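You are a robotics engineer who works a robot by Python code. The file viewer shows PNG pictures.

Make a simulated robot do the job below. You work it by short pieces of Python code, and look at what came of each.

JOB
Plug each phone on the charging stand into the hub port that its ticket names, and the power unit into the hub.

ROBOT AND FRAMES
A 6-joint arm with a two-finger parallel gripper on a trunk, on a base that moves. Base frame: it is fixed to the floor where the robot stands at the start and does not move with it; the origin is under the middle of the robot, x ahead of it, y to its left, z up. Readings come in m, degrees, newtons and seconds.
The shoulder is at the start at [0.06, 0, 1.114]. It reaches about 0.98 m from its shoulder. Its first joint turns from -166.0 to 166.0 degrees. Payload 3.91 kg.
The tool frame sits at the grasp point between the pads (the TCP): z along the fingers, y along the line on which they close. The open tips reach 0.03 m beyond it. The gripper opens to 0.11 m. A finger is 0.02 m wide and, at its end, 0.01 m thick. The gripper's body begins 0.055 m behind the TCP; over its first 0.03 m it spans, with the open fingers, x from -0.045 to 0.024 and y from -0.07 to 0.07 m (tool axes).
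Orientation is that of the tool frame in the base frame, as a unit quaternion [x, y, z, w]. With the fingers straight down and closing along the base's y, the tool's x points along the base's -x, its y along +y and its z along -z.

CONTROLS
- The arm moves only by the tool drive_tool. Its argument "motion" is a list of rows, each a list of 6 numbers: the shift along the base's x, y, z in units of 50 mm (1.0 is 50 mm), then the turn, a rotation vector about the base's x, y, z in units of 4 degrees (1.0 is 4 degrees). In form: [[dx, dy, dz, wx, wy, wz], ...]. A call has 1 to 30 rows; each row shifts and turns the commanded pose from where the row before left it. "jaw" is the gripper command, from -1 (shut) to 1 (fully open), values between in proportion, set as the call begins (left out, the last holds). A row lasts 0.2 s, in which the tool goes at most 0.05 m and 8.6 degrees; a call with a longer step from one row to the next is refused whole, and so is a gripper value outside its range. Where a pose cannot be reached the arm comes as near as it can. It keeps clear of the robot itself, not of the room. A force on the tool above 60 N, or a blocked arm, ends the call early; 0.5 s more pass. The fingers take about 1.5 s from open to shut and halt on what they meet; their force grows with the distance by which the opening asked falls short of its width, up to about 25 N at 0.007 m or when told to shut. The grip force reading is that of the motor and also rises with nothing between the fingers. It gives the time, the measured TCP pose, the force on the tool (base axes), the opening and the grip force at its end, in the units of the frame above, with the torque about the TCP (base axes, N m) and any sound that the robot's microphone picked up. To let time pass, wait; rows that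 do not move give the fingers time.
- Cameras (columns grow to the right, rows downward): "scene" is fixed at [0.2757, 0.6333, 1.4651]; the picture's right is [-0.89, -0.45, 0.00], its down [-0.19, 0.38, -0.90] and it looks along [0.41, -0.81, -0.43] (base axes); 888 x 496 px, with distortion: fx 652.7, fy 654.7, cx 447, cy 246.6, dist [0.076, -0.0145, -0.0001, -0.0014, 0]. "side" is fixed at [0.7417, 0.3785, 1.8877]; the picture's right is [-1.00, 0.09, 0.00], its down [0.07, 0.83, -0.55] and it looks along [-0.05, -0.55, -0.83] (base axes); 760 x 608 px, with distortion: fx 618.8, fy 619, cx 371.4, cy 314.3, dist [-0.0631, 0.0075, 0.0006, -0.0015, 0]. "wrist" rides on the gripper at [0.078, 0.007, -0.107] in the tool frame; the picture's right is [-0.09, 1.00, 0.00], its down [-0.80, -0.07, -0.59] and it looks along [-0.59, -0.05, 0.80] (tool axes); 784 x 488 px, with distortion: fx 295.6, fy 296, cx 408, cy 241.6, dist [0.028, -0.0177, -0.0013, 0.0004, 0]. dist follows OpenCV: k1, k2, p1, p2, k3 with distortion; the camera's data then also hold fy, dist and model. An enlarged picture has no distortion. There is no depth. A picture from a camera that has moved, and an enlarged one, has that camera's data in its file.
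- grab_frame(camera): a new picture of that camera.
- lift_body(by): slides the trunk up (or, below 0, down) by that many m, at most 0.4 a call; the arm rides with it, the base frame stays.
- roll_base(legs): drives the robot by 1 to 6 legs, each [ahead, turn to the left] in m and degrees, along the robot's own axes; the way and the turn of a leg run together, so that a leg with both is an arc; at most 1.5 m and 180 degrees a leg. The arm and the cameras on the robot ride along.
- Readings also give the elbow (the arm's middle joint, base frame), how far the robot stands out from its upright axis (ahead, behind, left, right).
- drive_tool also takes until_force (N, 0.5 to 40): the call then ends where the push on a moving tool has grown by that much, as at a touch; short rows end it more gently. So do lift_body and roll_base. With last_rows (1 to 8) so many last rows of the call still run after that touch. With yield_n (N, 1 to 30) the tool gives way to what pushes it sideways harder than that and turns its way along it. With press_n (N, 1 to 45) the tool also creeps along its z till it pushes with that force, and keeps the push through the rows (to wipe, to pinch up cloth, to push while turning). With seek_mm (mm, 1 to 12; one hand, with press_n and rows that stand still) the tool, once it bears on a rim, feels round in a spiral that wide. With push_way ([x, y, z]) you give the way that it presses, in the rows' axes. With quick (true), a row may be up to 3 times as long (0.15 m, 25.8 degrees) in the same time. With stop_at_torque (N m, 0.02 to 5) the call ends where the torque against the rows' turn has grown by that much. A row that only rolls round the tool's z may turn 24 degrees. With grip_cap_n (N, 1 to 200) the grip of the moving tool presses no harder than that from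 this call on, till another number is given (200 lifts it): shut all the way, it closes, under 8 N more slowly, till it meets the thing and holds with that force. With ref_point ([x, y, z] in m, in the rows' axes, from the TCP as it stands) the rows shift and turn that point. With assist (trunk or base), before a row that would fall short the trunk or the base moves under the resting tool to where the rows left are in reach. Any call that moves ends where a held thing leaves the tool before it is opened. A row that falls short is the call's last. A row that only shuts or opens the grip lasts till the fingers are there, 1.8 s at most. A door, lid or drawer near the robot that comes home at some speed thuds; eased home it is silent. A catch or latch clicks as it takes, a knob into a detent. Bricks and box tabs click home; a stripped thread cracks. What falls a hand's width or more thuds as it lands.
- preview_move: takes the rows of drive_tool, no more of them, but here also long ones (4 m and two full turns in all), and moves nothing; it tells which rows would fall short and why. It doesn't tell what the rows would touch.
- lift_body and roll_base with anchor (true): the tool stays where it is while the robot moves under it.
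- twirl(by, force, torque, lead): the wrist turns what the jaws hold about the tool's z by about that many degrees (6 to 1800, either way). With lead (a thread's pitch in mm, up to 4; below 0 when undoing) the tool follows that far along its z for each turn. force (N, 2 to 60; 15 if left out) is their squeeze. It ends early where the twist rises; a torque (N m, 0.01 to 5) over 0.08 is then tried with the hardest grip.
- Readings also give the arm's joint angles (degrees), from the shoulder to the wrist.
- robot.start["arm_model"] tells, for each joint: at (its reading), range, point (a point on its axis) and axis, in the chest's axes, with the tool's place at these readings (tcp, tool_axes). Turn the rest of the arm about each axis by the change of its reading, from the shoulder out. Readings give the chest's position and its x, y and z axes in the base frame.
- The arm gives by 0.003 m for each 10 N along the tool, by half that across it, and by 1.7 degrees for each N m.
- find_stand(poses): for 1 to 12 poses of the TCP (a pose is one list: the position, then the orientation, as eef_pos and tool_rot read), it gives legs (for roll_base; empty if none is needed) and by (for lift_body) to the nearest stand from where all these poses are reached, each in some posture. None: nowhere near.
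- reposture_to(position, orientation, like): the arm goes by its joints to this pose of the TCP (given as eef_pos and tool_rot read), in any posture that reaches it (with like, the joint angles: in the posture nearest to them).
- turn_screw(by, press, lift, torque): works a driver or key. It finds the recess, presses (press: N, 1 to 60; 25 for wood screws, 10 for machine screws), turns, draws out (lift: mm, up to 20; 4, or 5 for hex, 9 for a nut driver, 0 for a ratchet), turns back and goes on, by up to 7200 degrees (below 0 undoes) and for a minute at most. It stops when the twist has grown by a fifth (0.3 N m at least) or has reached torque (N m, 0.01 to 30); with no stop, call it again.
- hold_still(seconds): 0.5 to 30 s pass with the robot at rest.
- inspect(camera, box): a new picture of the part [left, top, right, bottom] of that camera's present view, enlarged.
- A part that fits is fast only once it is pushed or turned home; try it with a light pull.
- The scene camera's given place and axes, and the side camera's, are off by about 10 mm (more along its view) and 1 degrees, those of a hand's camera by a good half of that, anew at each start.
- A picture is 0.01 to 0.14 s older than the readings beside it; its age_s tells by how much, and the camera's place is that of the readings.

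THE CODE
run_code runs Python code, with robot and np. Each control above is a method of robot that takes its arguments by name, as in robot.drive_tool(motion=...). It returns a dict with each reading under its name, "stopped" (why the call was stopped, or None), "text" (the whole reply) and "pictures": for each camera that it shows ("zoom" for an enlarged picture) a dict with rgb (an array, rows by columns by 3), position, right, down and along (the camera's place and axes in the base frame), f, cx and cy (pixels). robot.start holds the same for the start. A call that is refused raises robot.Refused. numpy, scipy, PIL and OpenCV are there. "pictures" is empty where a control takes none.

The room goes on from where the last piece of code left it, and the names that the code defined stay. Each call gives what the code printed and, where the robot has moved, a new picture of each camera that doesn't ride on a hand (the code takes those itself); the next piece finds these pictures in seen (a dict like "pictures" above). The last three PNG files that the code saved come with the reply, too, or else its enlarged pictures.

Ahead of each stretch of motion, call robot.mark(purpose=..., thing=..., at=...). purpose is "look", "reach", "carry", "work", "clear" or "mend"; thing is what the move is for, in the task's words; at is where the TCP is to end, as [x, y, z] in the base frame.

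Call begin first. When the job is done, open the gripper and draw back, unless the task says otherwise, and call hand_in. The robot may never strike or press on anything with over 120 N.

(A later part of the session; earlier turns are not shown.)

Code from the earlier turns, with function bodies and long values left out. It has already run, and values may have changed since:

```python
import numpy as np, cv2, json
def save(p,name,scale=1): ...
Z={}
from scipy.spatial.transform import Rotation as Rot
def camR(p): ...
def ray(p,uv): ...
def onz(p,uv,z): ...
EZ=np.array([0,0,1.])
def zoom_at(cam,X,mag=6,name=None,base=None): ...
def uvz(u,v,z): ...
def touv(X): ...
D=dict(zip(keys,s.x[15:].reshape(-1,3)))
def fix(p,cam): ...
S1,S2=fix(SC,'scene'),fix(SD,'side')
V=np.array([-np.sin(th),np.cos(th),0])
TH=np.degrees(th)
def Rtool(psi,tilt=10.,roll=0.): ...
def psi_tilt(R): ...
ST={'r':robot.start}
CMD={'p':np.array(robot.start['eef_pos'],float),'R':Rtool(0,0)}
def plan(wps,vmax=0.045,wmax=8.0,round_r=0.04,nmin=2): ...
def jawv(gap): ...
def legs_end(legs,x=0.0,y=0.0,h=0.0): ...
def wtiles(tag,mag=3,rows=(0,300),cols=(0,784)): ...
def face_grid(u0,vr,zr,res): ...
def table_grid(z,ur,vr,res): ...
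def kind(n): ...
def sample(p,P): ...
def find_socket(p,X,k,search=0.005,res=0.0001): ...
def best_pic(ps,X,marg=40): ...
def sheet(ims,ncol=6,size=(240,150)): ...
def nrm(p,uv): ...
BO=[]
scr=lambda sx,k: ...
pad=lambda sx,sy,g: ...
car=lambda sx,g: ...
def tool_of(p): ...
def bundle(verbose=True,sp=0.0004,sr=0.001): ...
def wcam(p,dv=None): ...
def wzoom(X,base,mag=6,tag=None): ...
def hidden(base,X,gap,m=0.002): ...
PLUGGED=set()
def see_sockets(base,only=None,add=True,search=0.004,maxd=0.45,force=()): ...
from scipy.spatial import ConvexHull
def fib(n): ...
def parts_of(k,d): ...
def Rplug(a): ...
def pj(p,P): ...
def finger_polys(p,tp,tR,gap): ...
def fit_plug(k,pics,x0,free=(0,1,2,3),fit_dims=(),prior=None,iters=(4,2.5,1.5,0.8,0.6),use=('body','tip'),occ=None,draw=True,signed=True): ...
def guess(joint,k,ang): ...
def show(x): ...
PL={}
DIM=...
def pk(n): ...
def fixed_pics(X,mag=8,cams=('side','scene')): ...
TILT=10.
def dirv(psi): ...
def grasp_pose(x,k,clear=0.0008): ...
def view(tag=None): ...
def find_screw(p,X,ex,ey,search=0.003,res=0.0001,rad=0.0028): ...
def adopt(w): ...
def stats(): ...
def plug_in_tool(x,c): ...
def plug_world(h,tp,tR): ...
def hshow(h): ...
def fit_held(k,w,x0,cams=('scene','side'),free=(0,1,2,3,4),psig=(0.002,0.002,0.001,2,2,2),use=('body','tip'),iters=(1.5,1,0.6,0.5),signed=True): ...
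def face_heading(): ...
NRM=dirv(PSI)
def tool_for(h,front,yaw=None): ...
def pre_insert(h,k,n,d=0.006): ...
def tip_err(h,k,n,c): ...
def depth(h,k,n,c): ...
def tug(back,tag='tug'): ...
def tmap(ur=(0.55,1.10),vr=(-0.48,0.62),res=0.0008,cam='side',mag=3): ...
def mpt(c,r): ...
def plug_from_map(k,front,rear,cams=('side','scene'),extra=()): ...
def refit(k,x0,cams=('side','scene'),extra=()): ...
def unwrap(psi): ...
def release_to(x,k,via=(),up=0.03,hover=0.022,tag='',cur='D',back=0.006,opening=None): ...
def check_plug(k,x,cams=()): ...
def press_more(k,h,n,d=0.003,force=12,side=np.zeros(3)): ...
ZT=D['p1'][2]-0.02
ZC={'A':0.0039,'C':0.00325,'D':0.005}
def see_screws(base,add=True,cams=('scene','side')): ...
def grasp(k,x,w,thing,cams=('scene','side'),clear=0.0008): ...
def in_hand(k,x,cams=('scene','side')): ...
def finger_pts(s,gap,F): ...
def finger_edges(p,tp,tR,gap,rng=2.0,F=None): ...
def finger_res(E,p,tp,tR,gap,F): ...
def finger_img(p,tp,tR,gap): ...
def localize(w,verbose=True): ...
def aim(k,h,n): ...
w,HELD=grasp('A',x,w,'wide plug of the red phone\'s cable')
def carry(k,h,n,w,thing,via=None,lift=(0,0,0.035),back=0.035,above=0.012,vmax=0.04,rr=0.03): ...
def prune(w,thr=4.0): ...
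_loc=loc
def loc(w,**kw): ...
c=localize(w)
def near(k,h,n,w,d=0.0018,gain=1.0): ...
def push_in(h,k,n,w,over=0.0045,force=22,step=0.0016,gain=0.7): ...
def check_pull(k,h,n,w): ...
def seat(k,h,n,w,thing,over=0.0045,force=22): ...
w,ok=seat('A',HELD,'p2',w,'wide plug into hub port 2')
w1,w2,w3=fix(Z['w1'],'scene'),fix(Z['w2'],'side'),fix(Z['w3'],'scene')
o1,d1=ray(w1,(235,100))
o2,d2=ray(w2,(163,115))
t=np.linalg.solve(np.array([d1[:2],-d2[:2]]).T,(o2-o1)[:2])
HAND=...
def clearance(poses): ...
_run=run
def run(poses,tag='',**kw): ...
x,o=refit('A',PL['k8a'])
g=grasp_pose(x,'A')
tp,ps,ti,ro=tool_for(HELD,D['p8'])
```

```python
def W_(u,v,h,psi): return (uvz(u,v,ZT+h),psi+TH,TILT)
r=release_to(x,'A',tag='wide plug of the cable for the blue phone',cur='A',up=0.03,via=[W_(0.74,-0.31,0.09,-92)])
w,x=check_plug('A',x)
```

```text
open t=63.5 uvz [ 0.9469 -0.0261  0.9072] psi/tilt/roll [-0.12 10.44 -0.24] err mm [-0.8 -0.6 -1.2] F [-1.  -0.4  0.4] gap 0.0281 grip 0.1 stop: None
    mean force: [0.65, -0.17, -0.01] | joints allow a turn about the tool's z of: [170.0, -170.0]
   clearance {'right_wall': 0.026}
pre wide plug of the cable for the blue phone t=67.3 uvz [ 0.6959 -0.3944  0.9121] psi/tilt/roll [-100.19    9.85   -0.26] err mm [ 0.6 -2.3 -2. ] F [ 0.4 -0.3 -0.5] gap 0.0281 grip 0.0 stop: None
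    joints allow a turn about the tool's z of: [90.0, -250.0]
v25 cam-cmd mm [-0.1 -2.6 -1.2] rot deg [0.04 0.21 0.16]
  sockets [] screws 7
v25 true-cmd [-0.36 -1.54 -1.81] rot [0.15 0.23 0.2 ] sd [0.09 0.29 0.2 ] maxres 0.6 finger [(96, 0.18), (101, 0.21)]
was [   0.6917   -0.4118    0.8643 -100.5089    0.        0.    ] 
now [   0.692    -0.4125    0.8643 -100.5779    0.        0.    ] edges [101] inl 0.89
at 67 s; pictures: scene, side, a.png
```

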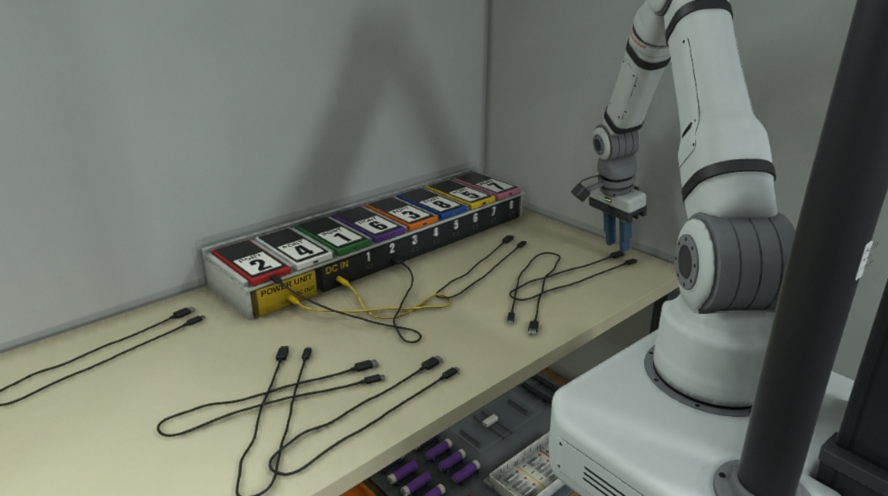

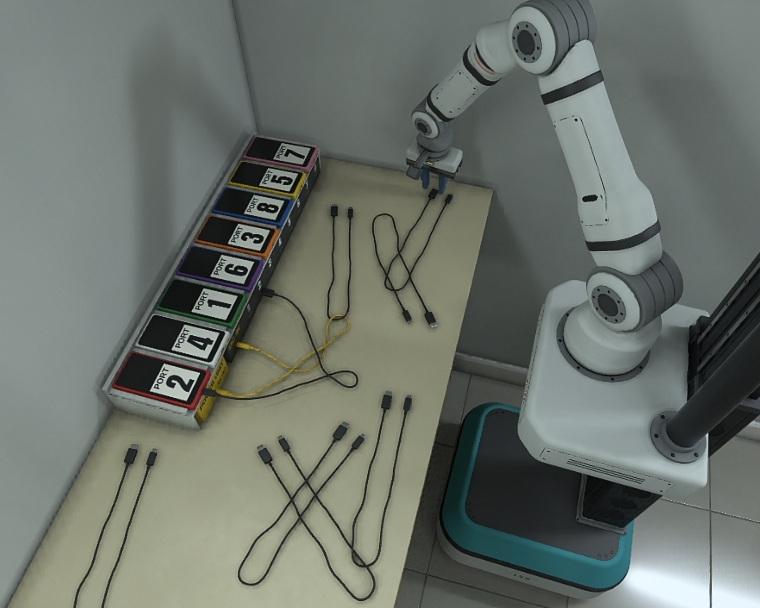

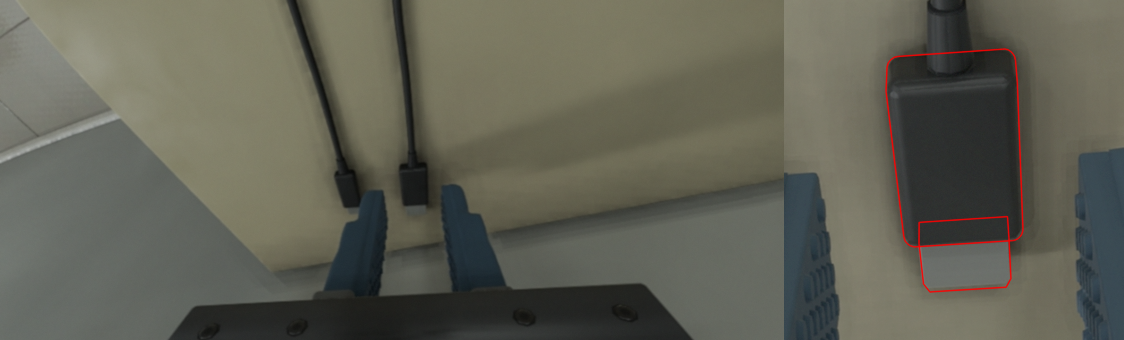

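```python
def adopt(w,gain=0.65):
    c=wcam(w);CMD['p']=CMD['p']+gain*(c['tp']-CMD['p'])
def sane(k,h):
    s=hshow(h);assert abs(s[2]-(-31.3+ZC[k]*1000-0.6))<1.4 and abs(s[1])<0.6 and abs(ST['r']['finger_gap']-{'A':0.0148,'C':0.0111}[k])<0.0012,(s,ST['r']['finger_gap'])
w,HELD=grasp('A',x,w,'wide plug of the cable for the blue phone');sane('A',HELD)
w,H2=carry('A',HELD,'p8',w,'wide plug to hub port 8',lift=(0.01,0.025,0.035),via=[(0.80,-0.355,0.07)],back=0.04,above=0.008)
```

```text
down t=68.8 uvz [ 0.6974 -0.3943  0.8907] psi/tilt/roll [-100.18   10.01   -0.21] err mm [ 1.7 -1.5 -1.4] F [-0.4 -1.   0.3] gap 0.0281 grip 0.0 stop: None
    joints allow a turn about the tool's z of: [90.0, -250.0]
close t=69.6 uvz [ 0.6966 -0.3925  0.8912] psi/tilt/roll [-100.69   10.07   -0.07] err mm [ 0.9  0.3 -0.9] F [-0.5 -0.1 -0.3] gap 0.0152 grip 25.0 stop: None
    mean force: [0.19, -0.2, 0.86] | joints allow a turn about the tool's z of: [90.0, -250.0]
v26 cam-cmd mm [-1.4 -0.7 -0.7] rot deg [-0.02  0.15 -0.14]
  sockets [] screws 7
v26 true-cmd [ 0.22  1.1  -0.46] rot [ 0.01  0.13 -0.15] sd [0.1  0.29 0.21] maxres 1.0 finger [(73, 0.21), (68, 0.22)]
finger clearance mm 0.34 expected in hand [ 21.12   0.   -27.72   0.    -0.02   0.13]
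plug [   0.6919   -0.4123    0.8639 -100.7232    0.        0.    ] in hand [ 20.95  -0.05 -27.76  -0.    -0.02   0.13] edges [51, 14, 20] inl 0.85
   clearance {'right_wall': 0.017, 'over_phones': 0.042}
to p8 t=73.0 uvz [ 0.9323 -0.3724  0.9055] psi/tilt/roll [-0.39 10.02 -0.42] err mm [ 0.8  0.5 -2.3] F [-0.2  0.   0.3] gap 0.0152 grip 25.3 stop: None
    joints allow a turn about the tool's z of: [200.0, -130.0]
v27 cam-cmd mm [ 1.3 -1.1 -2.7] rot deg [-0.29 -0.16 -0.23]
  sockets ['p5', 'p6', 'p7', 'p8'] screws 4
v27 true-cmd [ 0.15  0.99 -2.06] rot [-0.37  0.01 -0.21] sd [0.13 0.09 0.14] maxres 0.8 finger []
tip-socket mm (ahead,left,up) [-5.86  0.7  -2.06] yaw,pitch,roll [-0.21 -0.   -0.37]
plug [ 0.9523 -0.3724  0.8784 -0.357  -1.7775 -0.366 ] in hand [ 20.69  -0.15 -27.35   0.04  -1.79   0.13] edges [57, 17] inl 0.85
tip-socket mm (ahead,left,up) [-6.13  0.62 -1.94] yaw,pitch,roll [-0.18 -1.78 -0.37]
at 73 s; pictures: scene, side, g.png, a.png
```

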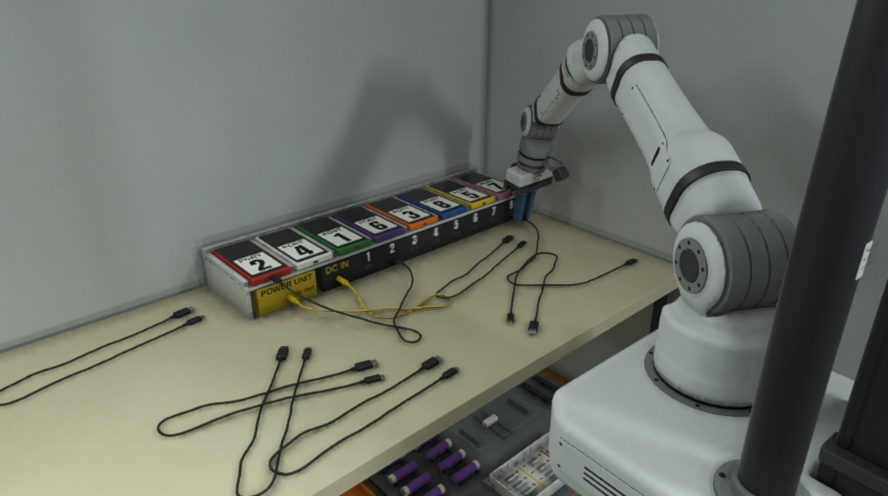

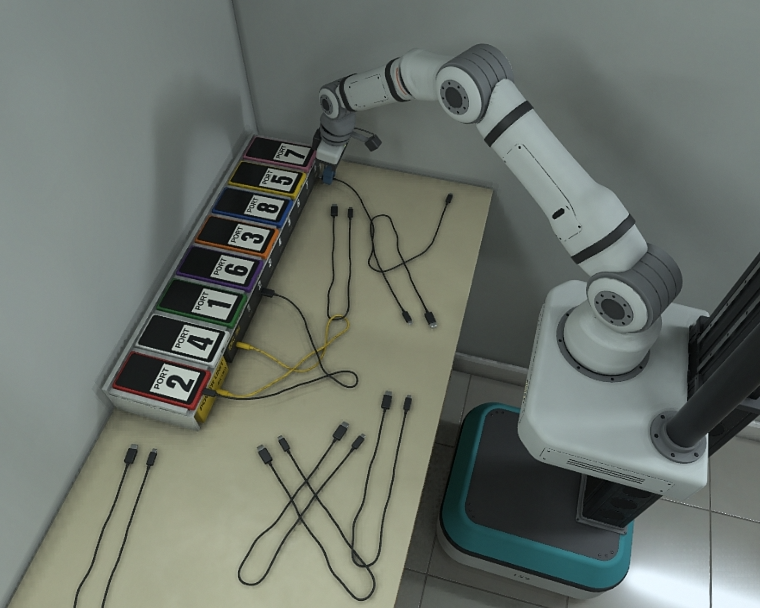

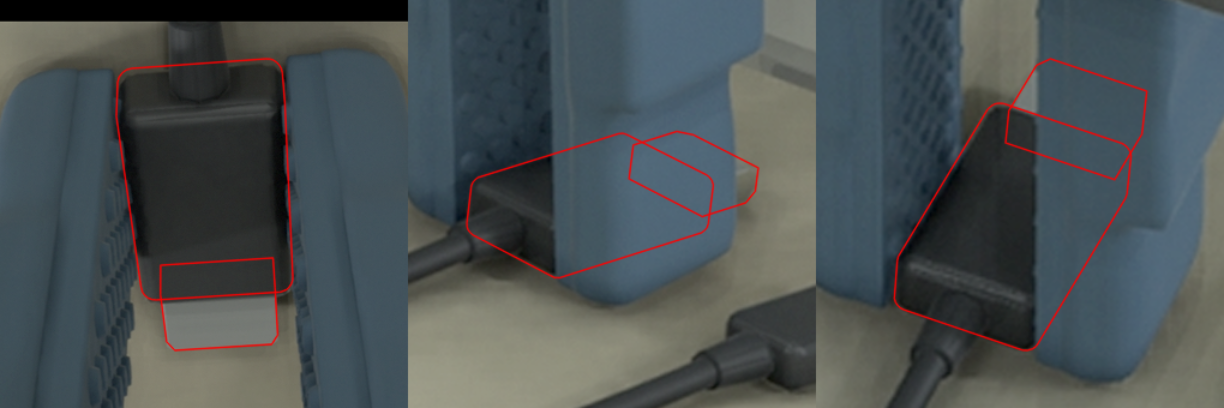

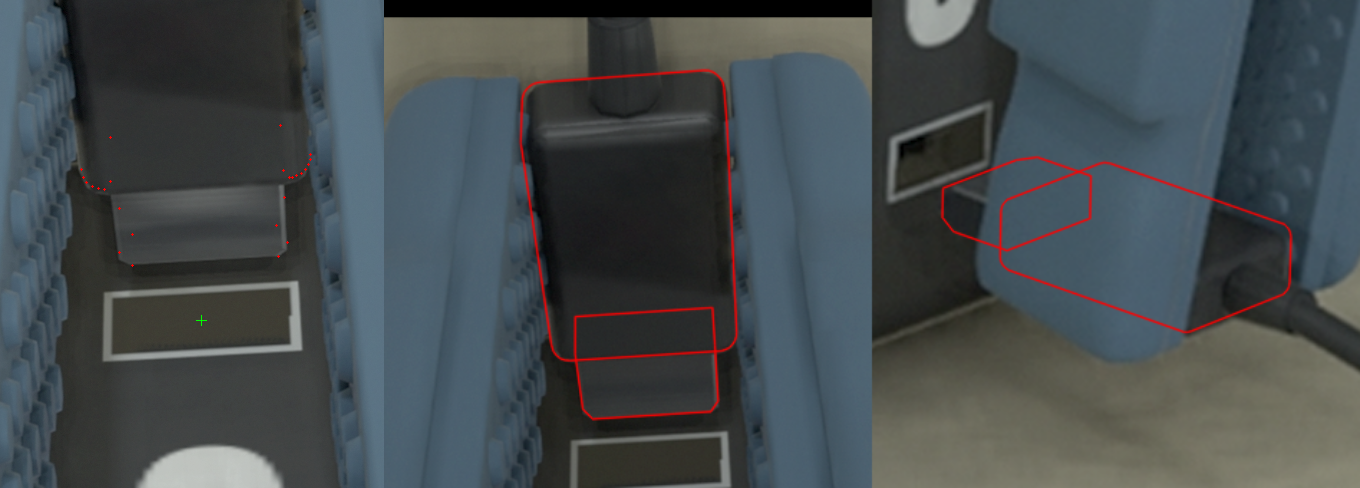

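```python
def lat_err(h,k,n,w):
    c=wcam(w);x=plug_world(h,c['tp'],c['tR']);e=x[:3]+Rplug(x[3:])[:,0]*DIM[k][4]-D[n];return np.array([e@np.cross(EZ,NRM),e[2]])
def insert(k,h,n,w,thing):
    if np.abs(lat_err(h,k,n,w)).max()>0.0012:
        w=near(k,h,n,w,d=0.002,gain=0.8)
        if np.abs(lat_err(h,k,n,w)).max()>0.0015: raise RuntimeError('still off')
    return seat(k,h,n,w,thing)
w,ok=insert('A',HELD,'p8',w,'wide plug into hub port 8');print(ok)
x,o=refit('A',PL['k6a']);save(o['img'],'b.png')
```

```text
near t=73.7 uvz [ 0.9354 -0.3748  0.9072] psi/tilt/roll [ 0.16 10.09  0.37] err mm [-0.1 -1.9 -0.6] F [ 0.1  0.6 -0.9] gap 0.0152 grip 24.4 stop: None
    joints allow a turn about the tool's z of: [200.0, -130.0]
v28 cam-cmd mm [ 1.4 -2.6  0.1] rot deg [ 0.45 -0.19  0.34]
  sockets ['p5', 'p6', 'p7'] screws 4
v28 true-cmd [-0.79 -1.25 -0.32] rot [ 0.34 -0.    0.31] sd [0.11 0.08 0.1 ] maxres 0.8 finger [(66, 0.21), (60, 0.15)]
tip-socket mm (ahead,left,up) [-2.79 -0.92 -0.32] yaw,pitch,roll [0.31 0.   0.34]
   clearance {'right_wall': 0.017, 'over_phones': 0.028}
push p8 t=76.2 uvz [ 0.9472 -0.3739  0.9087] psi/tilt/roll [0.16 9.43 0.13] err mm [-4.  -0.9  0.9] F [-12.2   2.6  -0.1] gap 0.0152 grip 25.3 stop: None
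    joints allow a turn about the tool's z of: [200.0, -140.0] | heard: snap
v29 cam-cmd mm [-3.8 -2.1  1.3] rot deg [0.24 0.62 0.09]
  sockets ['p5', 'p6', 'p7'] screws 4
v29 true-cmd [-4.41 -0.19  0.71] rot [0.22 0.66 0.2 ] sd [0.1  0.07 0.1 ] maxres 0.6 finger [(66, 0.23), (55, 0.19)]
body front to face mm -0.23 snap True
tug t=77.0 uvz [ 0.947  -0.3737  0.9085] psi/tilt/roll [ 0.01  9.92 -0.  ] err mm [ 1.3 -0.8  0.7] F [-1.1  0.4 -4. ] gap 0.0151 grip 25.0 stop: None
    mean force: [-1.0, 0.66, -4.0] | joints allow a turn about the tool's z of: [200.0, -140.0]
v30 cam-cmd mm [ 3.  -1.6  1. ] rot deg [0.09 0.08 0.22]
  sockets ['p5', 'p6', 'p7'] screws 4
v30 true-cmd [ 1.05 -0.08  0.51] rot [0.04 0.15 0.2 ] sd [0.1  0.07 0.1 ] maxres 0.8 finger [(63, 0.25), (54, 0.18)]
depth before/after pull mm -0.23 -0.14
True
plug [  0.9016  -0.3001   0.8639 -74.1141   0.       0.    ] edges [77, 62] inl 1.00
at 77 s; pictures: scene, side, s.png, b.png
```

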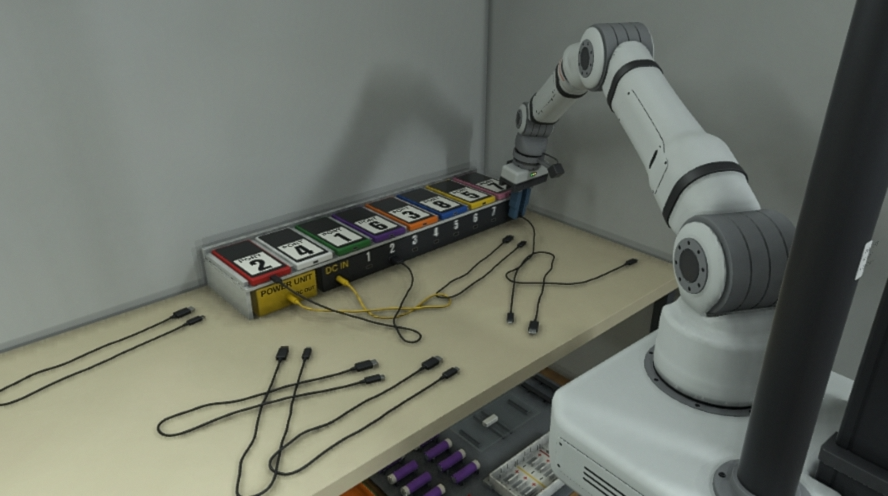

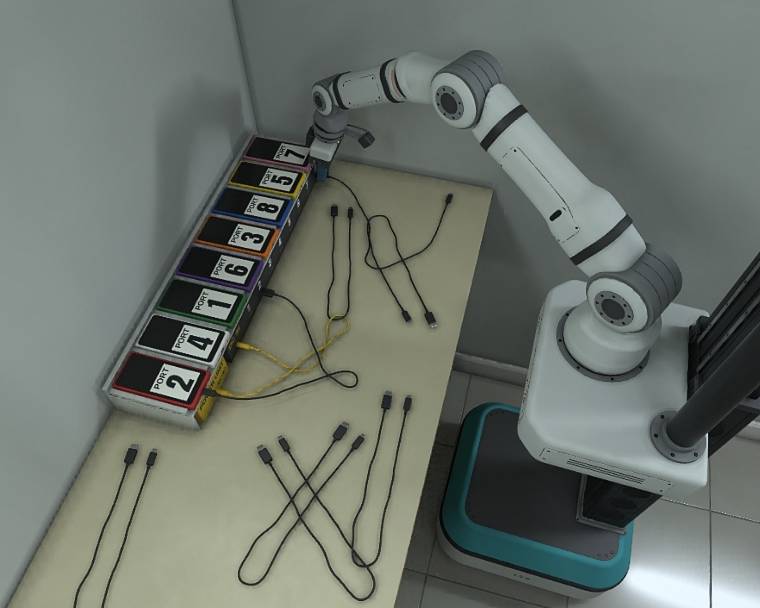

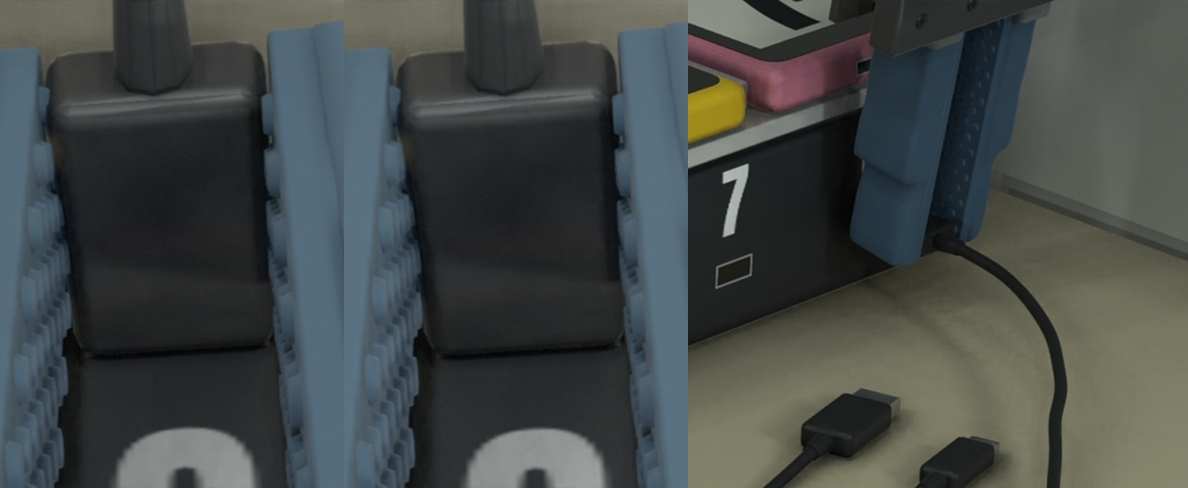

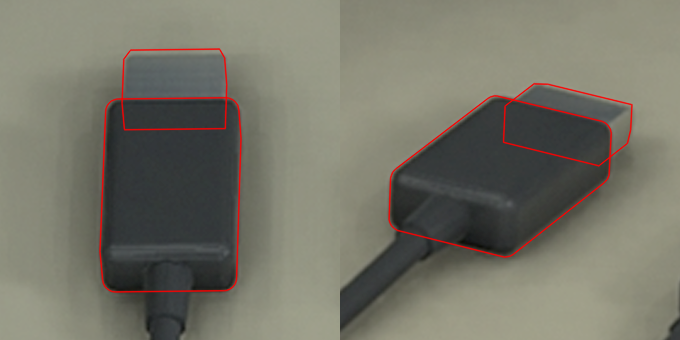

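```python
def check_pull(k,h,n,w):
    c=wcam(w);d0=depth(h,k,n,c);back=max((CMD['p']-c['tp'])@NRM,0)+(0.0021 if k=='C' else 0.0018)
    robot.mark(purpose='work',thing='light pull on the seated plug',at=(CMD['p']-NRM*back).tolist())
    r=tug(back);w=view();c=loc(w);d1=depth(h,k,n,c);print('depth before/after pull mm %.2f %.2f'%(d0*1000,d1*1000))
    ok=d1>d0-(0.0022 if k=='C' else 0.0007)
    if ok: PLUGGED.add(n)
    return w,ok
r=release_to(x,'A',tag='wide plug of the cable for the pink phone',cur='A',up=0.028)
w,x2=check_plug('A',x)
assert np.linalg.norm(x2[:3]-x[:3])<0.002
x=x2
w,HELD=grasp('A',x,w,'wide plug of the cable for the pink phone');sane('A',HELD)
w,H2=carry('A',HELD,'p7',w,'wide plug to hub port 7',lift=(0.0,-0.003,0.022),back=0.02,above=0.002,vmax=0.03)
```

```text
open t=78.7 uvz [ 0.9474 -0.3738  0.9083] psi/tilt/roll [0.02 9.79 0.09] err mm [ 1.8 -0.9  0.5] F [-0.5 -0.1 -0.5] gap 0.0277 grip 0.1 stop: None
    mean force: [-0.56, 0.22, -0.48] | joints allow a turn about the tool's z of: [200.0, -140.0]
   clearance {'right_wall': 0.016}
pre wide plug of the cable for the pink phone t=81.5 uvz [ 0.8978 -0.2824  0.9146] psi/tilt/roll [-73.83   9.91  -0.04] err mm [ 1.7 -1.5  0.5] F [-0.3 -0.1  0.7] gap 0.0277 grip 0.1 stop: None
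    joints allow a turn about the tool's z of: [110.0, -230.0]
v31 cam-cmd mm [ 0.9 -1.9  1.7] rot deg [0.01 0.13 0.25]
  sockets ['p5', 'p6'] screws 8
v31 true-cmd [ 0.65 -0.52  0.52] rot [0.12 0.16 0.3 ] sd [0.07 0.11 0.12] maxres 1.3 finger [(75, 0.24), (104, 0.11)]
was [  0.9016  -0.3001   0.8639 -74.1141   0.       0.    ] 
now [  0.9014  -0.3001   0.8639 -74.4164   0.       0.    ] edges [102] inl 0.88
down t=83.0 uvz [ 0.8973 -0.2804  0.8931] psi/tilt/roll [-74.31  10.07   0.01] err mm [1.2 0.4 1. ] F [-0.8  0.7 -0.3] gap 0.0277 grip 0.0 stop: None
    joints allow a turn about the tool's z of: [100.0, -230.0]
close t=83.8 uvz [ 0.8974 -0.2804  0.8927] psi/tilt/roll [-74.31  10.07   0.01] err mm [1.4 0.4 0.6] F [0.2 0.3 0.9] gap 0.0148 grip 24.7 stop: None
    mean force: [0.19, 0.04, -0.08] | joints allow a turn about the tool's z of: [100.0, -230.0]
v32 cam-cmd mm [ 0.2 -0.7  2.7] rot deg [-0.02  0.02  0.13]
  sockets ['p5', 'p6'] screws 8
v32 true-cmd [0.62 1.09 1.28] rot [0.05 0.08 0.13] sd [0.07 0.09 0.11] maxres 1.0 finger [(53, 0.29), (81, 0.11)]
finger clearance mm 2.08 expected in hand [ 20.93  -0.   -29.43   0.     0.07   0.06]
plug [  0.9023  -0.3005   0.8629 -74.2736   0.       0.    ] in hand [ 21.54  -0.21 -30.47   0.01   0.07   0.06] edges [58, 18, 38] inl 0.85
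Traceback (most recent call last):
  File "code52", line 13, in <module>
    w,HELD=grasp('A',x,w,'wide plug of the cable for the pink phone');sane('A',HELD)
                                                                      ~~~~^^^^^^^^^^
  File "code50", line 5, in sane
    s=hshow(h);assert abs(s[2]-(-31.3+ZC[k]*1000-0.6))<1.4 and abs(s[1])<0.6 and abs(ST['r']['finger_gap']-{'A':0.0148,'C':0.0111}[k])<0.0012,(s,ST['r']['finger_gap'])
                      ^^^^^^^^^^^^^^^^^^^^^^^^^^^^^^^^^^^^^^^^^^^^^^^^^^^^^^^^^^^^^^^^^^^^^^^^^^^^^^^^^^^^^^^^^^^^^^^^^^^^^^^^^^^^^^^^^^^^^^^
AssertionError: (array([ 21.54,  -0.21, -30.47,   0.01,   0.07,   0.06]), 0.0148)
at 84 s; pictures: scene, side, a.png, g.png
```

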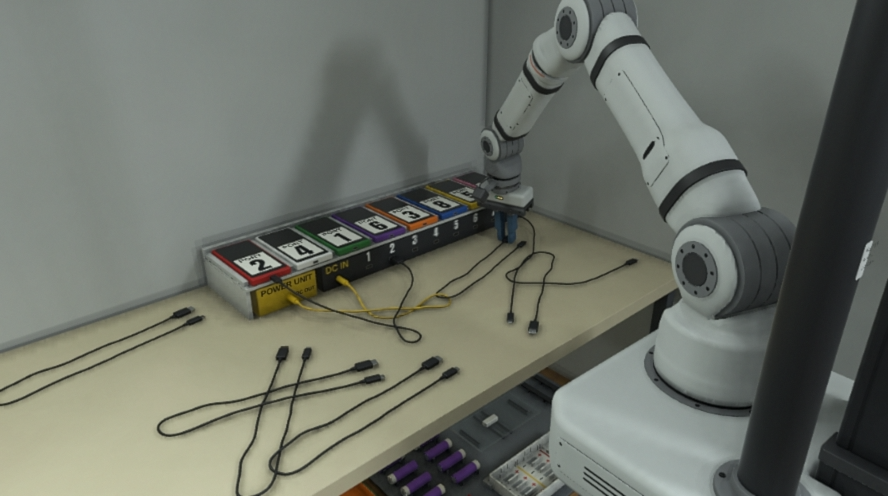

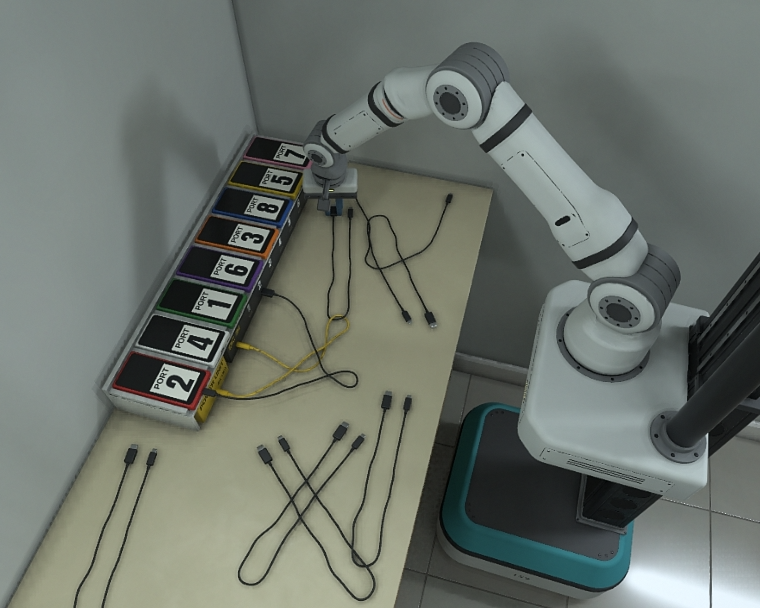

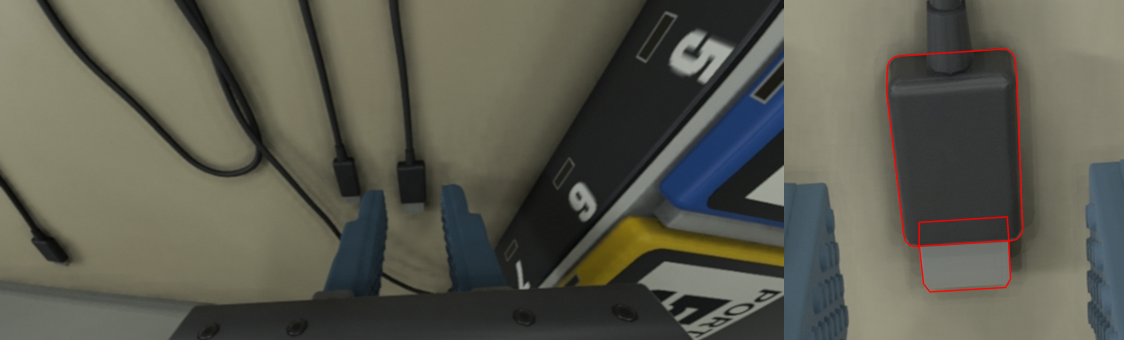

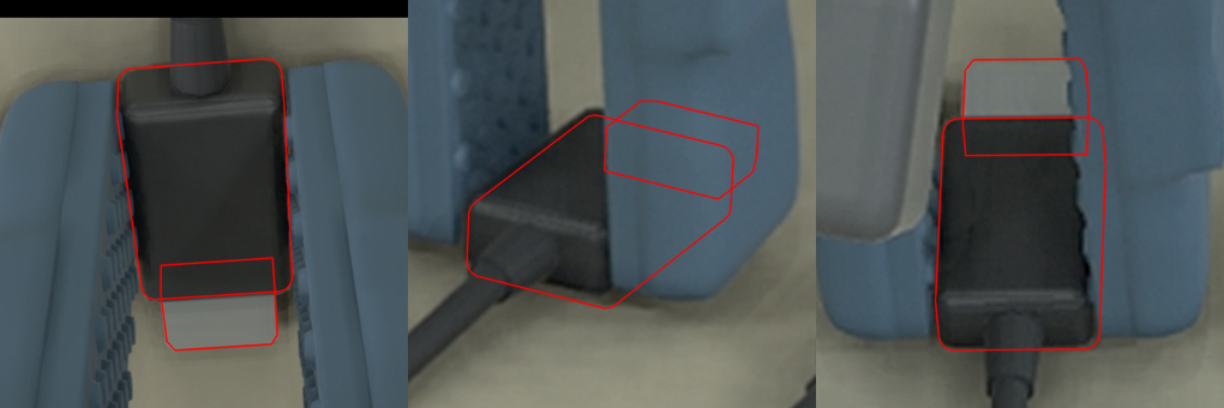

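```python
def in_hand(k,x,cams=('scene','side')):
    w=view();c=loc(w)
    x0=x.copy();x0[3]=psi_tilt(c['tR'])[0];x0[:3]-=c['tR'][:,1]*((x[:3]-c['tp'])@c['tR'][:,1]);x0[2]=ZT+ZC[k]
    print('finger clearance mm %.2f'%((c['tp']+c['tR']@[0.01,0,0.03])[2]*1000-ZT*1000),'expected in hand',hshow(plug_in_tool(x0,c)))
    xh,h,o=fit_held(k,w,x0,cams=(),free=(0,1,3),psig=(0.001,0.001,0.0003,0.3,1,1),iters=(1.2,0.8,0.5,0.4))
    ims=[o['img']]
    for p in fixed_pics(xh[:3],8,cams):
        uv=[pj(p,xh[:3]+q@Rplug(xh[3:]).T) for q in parts_of(k,DIM[k])[:2]];al=np.vstack(uv);cc=(al.min(0)+al.max(0))/2;S=170/((al.max(0)-al.min(0)).max()*0.7)
        im=cv2.warpAffine(p['rgb'],np.array([[S,0,170-S*cc[0]],[0,S,170-S*cc[1]]]),(340,340),flags=cv2.INTER_CUBIC);im=(255*(im/255.)**0.7).astype(np.uint8)
        for u in uv: cv2.polylines(im,[np.round(((u[ConvexHull(u).vertices]-cc)*S+170)*16).astype(np.int32)],True,(255,0,0),1,cv2.LINE_AA,4)
        ims.append(im)
    save(np.hstack(ims),'g.png');return w,h
def sane(k,h):
    s=hshow(h);cl=-s[2]-31.3+ZC[k]*1000
    assert -0.6<cl<{'A':2.6,'C':2.0}[k] and abs(s[1])<0.6 and abs(ST['r']['finger_gap']-{'A':0.0148,'C':0.0111}[k])<0.0012,(s,ST['r']['finger_gap'])
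w,HELD=in_hand('A',x);sane('A',HELD)
w,H2=carry('A',HELD,'p7',w,'wide plug to hub port 7',lift=(0.0,-0.003,0.022),back=0.02,above=0.002,vmax=0.03)
```

```text
v33 cam-cmd mm [ 0.2 -0.7  2.7] rot deg [-0.02  0.02  0.13]
  sockets ['p5', 'p6'] screws 8
v33 true-cmd [0.62 1.09 1.28] rot [0.05 0.08 0.14] sd [0.07 0.09 0.1 ] maxres 1.0 finger [(55, 0.25), (79, 0.1)]
finger clearance mm 2.08 expected in hand [ 20.93  -0.   -29.43  -0.     0.07   0.06]
plug [  0.902   -0.2998   0.8639 -74.265    0.       0.    ] in hand [ 20.82  -0.24 -29.43   0.02   0.07   0.06] edges [56] inl 0.52
   clearance {'over_phones': 0.043}
to p7 t=86.7 uvz [ 0.9345 -0.3162  0.9106] psi/tilt/roll [-0.1   9.81 -0.01] err mm [ 2.7 -1.4  1.1] F [-0.1  0.5 -1.3] gap 0.0148 grip 24.9 stop: None
    joints allow a turn about the tool's z of: [200.0, -140.0]
v34 cam-cmd mm [ 0.7 -2.3  0.9] rot deg [ 0.07  0.11 -0.08]
  sockets ['p4', 'p5', 'p6', 'p7'] screws 4
v34 true-cmd [0.55 0.27 1.62] rot [0.04 0.2  0.01] sd [0.13 0.09 0.14] maxres 0.9 finger []
tip-socket mm (ahead,left,up) [-5.56  0.29  1.51] yaw,pitch,roll [ 0.01 -0.2   0.04]
plug [ 0.9527 -0.3149  0.8817 -0.0346 -1.3195  0.0374] in hand [ 20.53  -0.22 -29.32   0.15  -1.05   0.06] edges [53, 17] inl 0.87
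tip-socket mm (ahead,left,up) [-5.85  0.33  1.44] yaw,pitch,roll [ 0.14 -1.32  0.04]
at 87 s; pictures: scene, side, g.png, a.png
```

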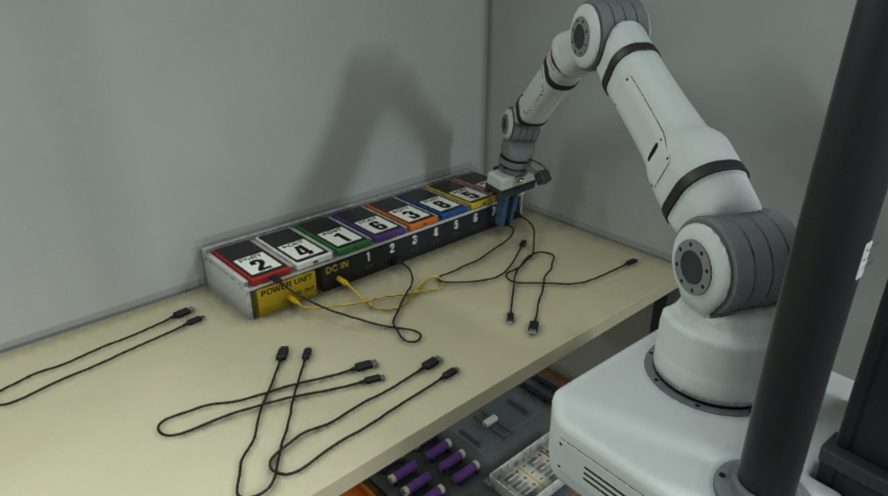

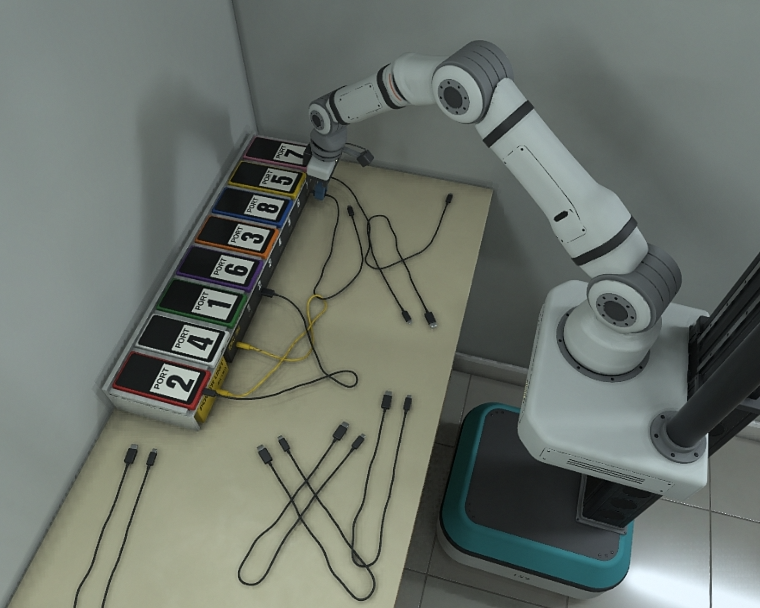

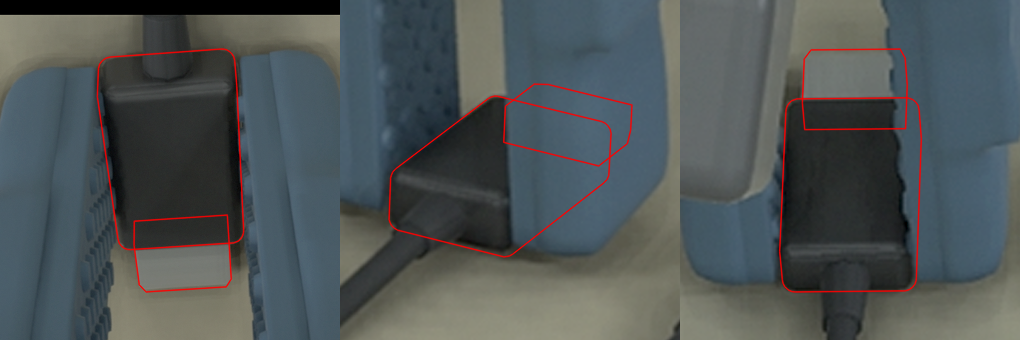

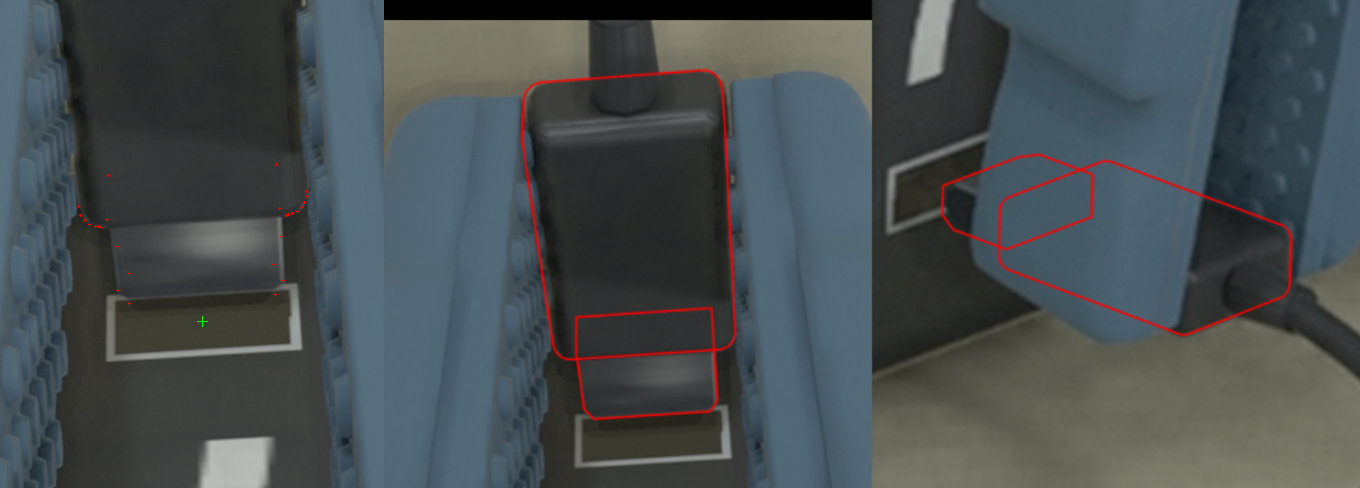

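```python
X=uvz(0.845,-0.05,ZT)
save(zoom_at('side',X,8,base=S2),'a.png');save(zoom_at('scene',X,8,base=S1),'b.png')
save(tmap((0.55,1.02),(-0.48,0.32)),'m.png')
```

```text
at 87 s; pictures: a.png, b.png, m.png
```

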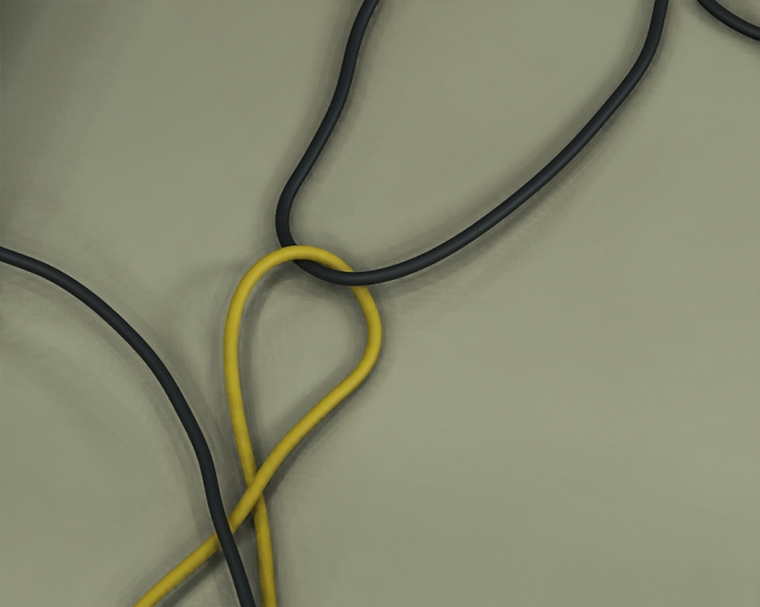

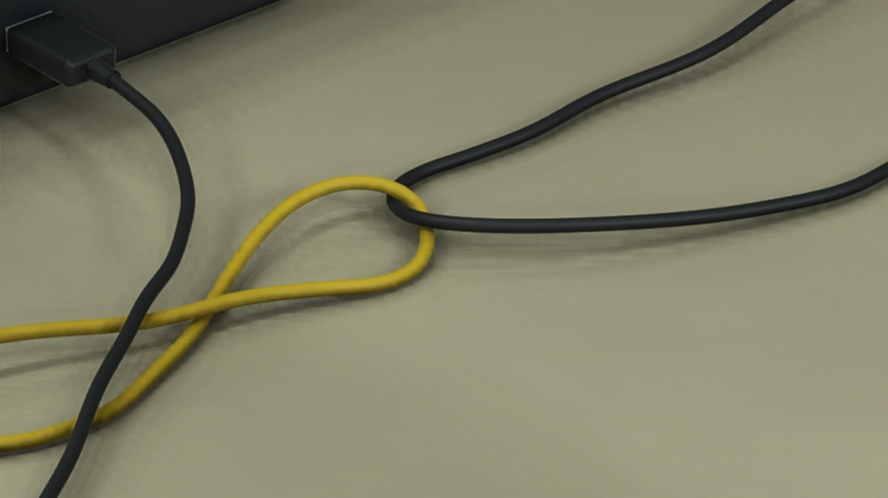

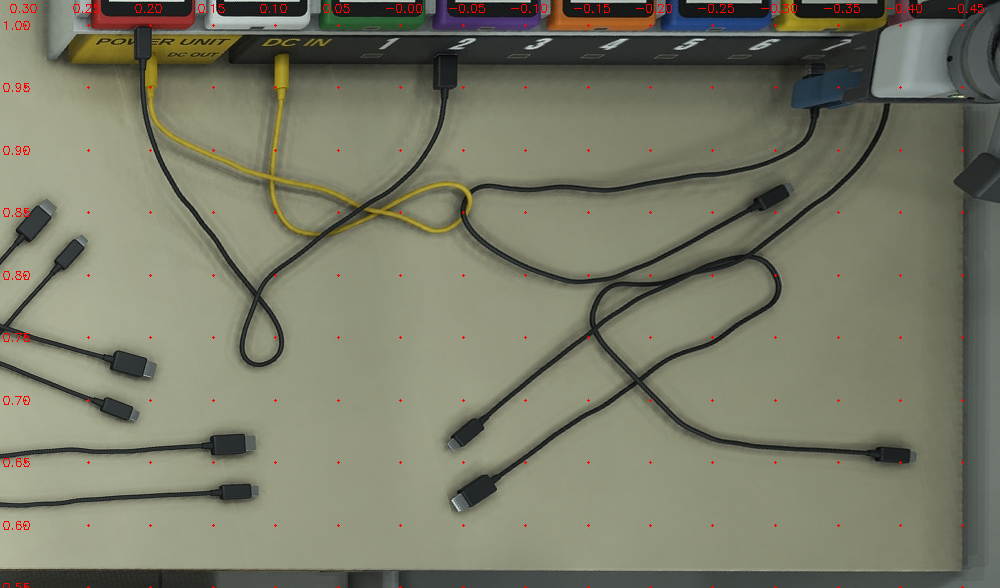

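```python
adopt(w);tp,ps,ti,ro=pre_insert(HELD,'A','p6')
robot.mark(purpose='carry',thing='wide plug to hub port 6',at=tp.tolist())
r=run(plan([(CMD['p']-NRM*0.008+0.012*V,ps,ti,ro),(tp-NRM*0.010-0.004*V,ps,ti,ro),(tp,ps,ti,ro)],vmax=0.025,round_r=0.01),'to p6')
w,H2=aim('A',HELD,'p6')
w,ok=insert('A',HELD,'p6',w,'wide plug into hub port 6');print(ok)
save(tmap((0.55,1.02),(-0.48,0.32)),'m.png')
```

```text
to p6 t=88.3 uvz [ 0.9337 -0.2589  0.9089] psi/tilt/roll [-0.1   9.81 -0.01] err mm [ 1.8 -2.  -0.6] F [-0.1  0.8  0.2] gap 0.0148 grip 25.2 stop: None
    joints allow a turn about the tool's z of: [190.0, -140.0]
v35 cam-cmd mm [ 0.8 -2.7 -0.7] rot deg [ 0.11  0.23 -0.05]
  sockets ['orange', 'p3', 'p4', 'p5', 'p6', 'p7'] screws 4
v35 true-cmd [ 0.2  -1.37 -1.24] rot [ 0.02  0.23 -0.06] sd [0.07 0.07 0.09] maxres 0.9 finger []
tip-socket mm (ahead,left,up) [-5.91 -1.39 -1.36] yaw,pitch,roll [-0.06 -0.23  0.02]
plug [ 0.9525 -0.2586  0.8788 -0.146  -1.713   0.0211] in hand [ 20.47  -0.2  -29.32   0.11  -1.41   0.06] edges [53, 16] inl 0.86
tip-socket mm (ahead,left,up) [-6.26 -1.34 -1.49] yaw,pitch,roll [ 0.03 -1.71  0.02]
near t=89.1 uvz [ 0.9372 -0.2583  0.9096] psi/tilt/roll [ 0.01 10.04  0.02] err mm [ 1.2 -1.4  0.1] F [-0.1 -0.1 -0.5] gap 0.0148 grip 25.5 stop: None
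    joints allow a turn about the tool's z of: [190.0, -140.0]
v36 cam-cmd mm [ 1.4 -2.1 -0.3] rot deg [ 0.1  -0.1   0.09]
  sockets ['orange', 'p3', 'p4', 'p5', 'p7'] screws 4
v36 true-cmd [ 0.61 -0.43  0.11] rot [ 0.04 -0.    0.15] sd [0.07 0.08 0.08] maxres 0.7 finger []
tip-socket mm (ahead,left,up) [-1.38 -0.33  0.12] yaw,pitch,roll [0.15 0.   0.04]
   clearance {'over_phones': 0.03}
push p6 t=91.7 uvz [ 0.948  -0.2576  0.9088] psi/tilt/roll [-0.1   9.57  0.06] err mm [-3.7 -0.6 -0.7] F [-8.8 -1.1 -0.9] gap 0.0148 grip 24.6 stop: None
    joints allow a turn about the tool's z of: [190.0, -140.0] | heard: snap
v37 cam-cmd mm [-3.4 -0.6 -0.5] rot deg [0.16 0.41 0.08]
  sockets ['p3', 'p4', 'p5', 'p7'] screws 4
v37 true-cmd [-3.9   0.11 -0.24] rot [0.06 0.46 0.08] sd [0.07 0.07 0.08] maxres 1.0 finger []
body front to face mm 0.36 snap True
tug t=92.6 uvz [ 0.9476 -0.2575  0.9084] psi/tilt/roll [-0.12 10.4  -0.02] err mm [ 1.5 -0.5 -1.1] F [ 2.8 -1.8 -2.7] gap 0.0148 grip 25.5 stop: None
    mean force: [3.3, -3.15, -2.19] | joints allow a turn about the tool's z of: [190.0, -140.0]
v38 cam-cmd mm [ 2.3 -0.5 -1.4] rot deg [ 0.04 -0.52  0.02]
  sockets ['p3', 'p4', 'p5', 'p7'] screws 4
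v38 true-cmd [ 1.35  0.15 -0.63] rot [-0.02 -0.42  0.05] sd [0.07 0.07 0.08] maxres 0.8 finger []
depth before/after pull mm 0.36 0.36
True
at 93 s; pictures: scene, side, a.png, s.png, m.png
```

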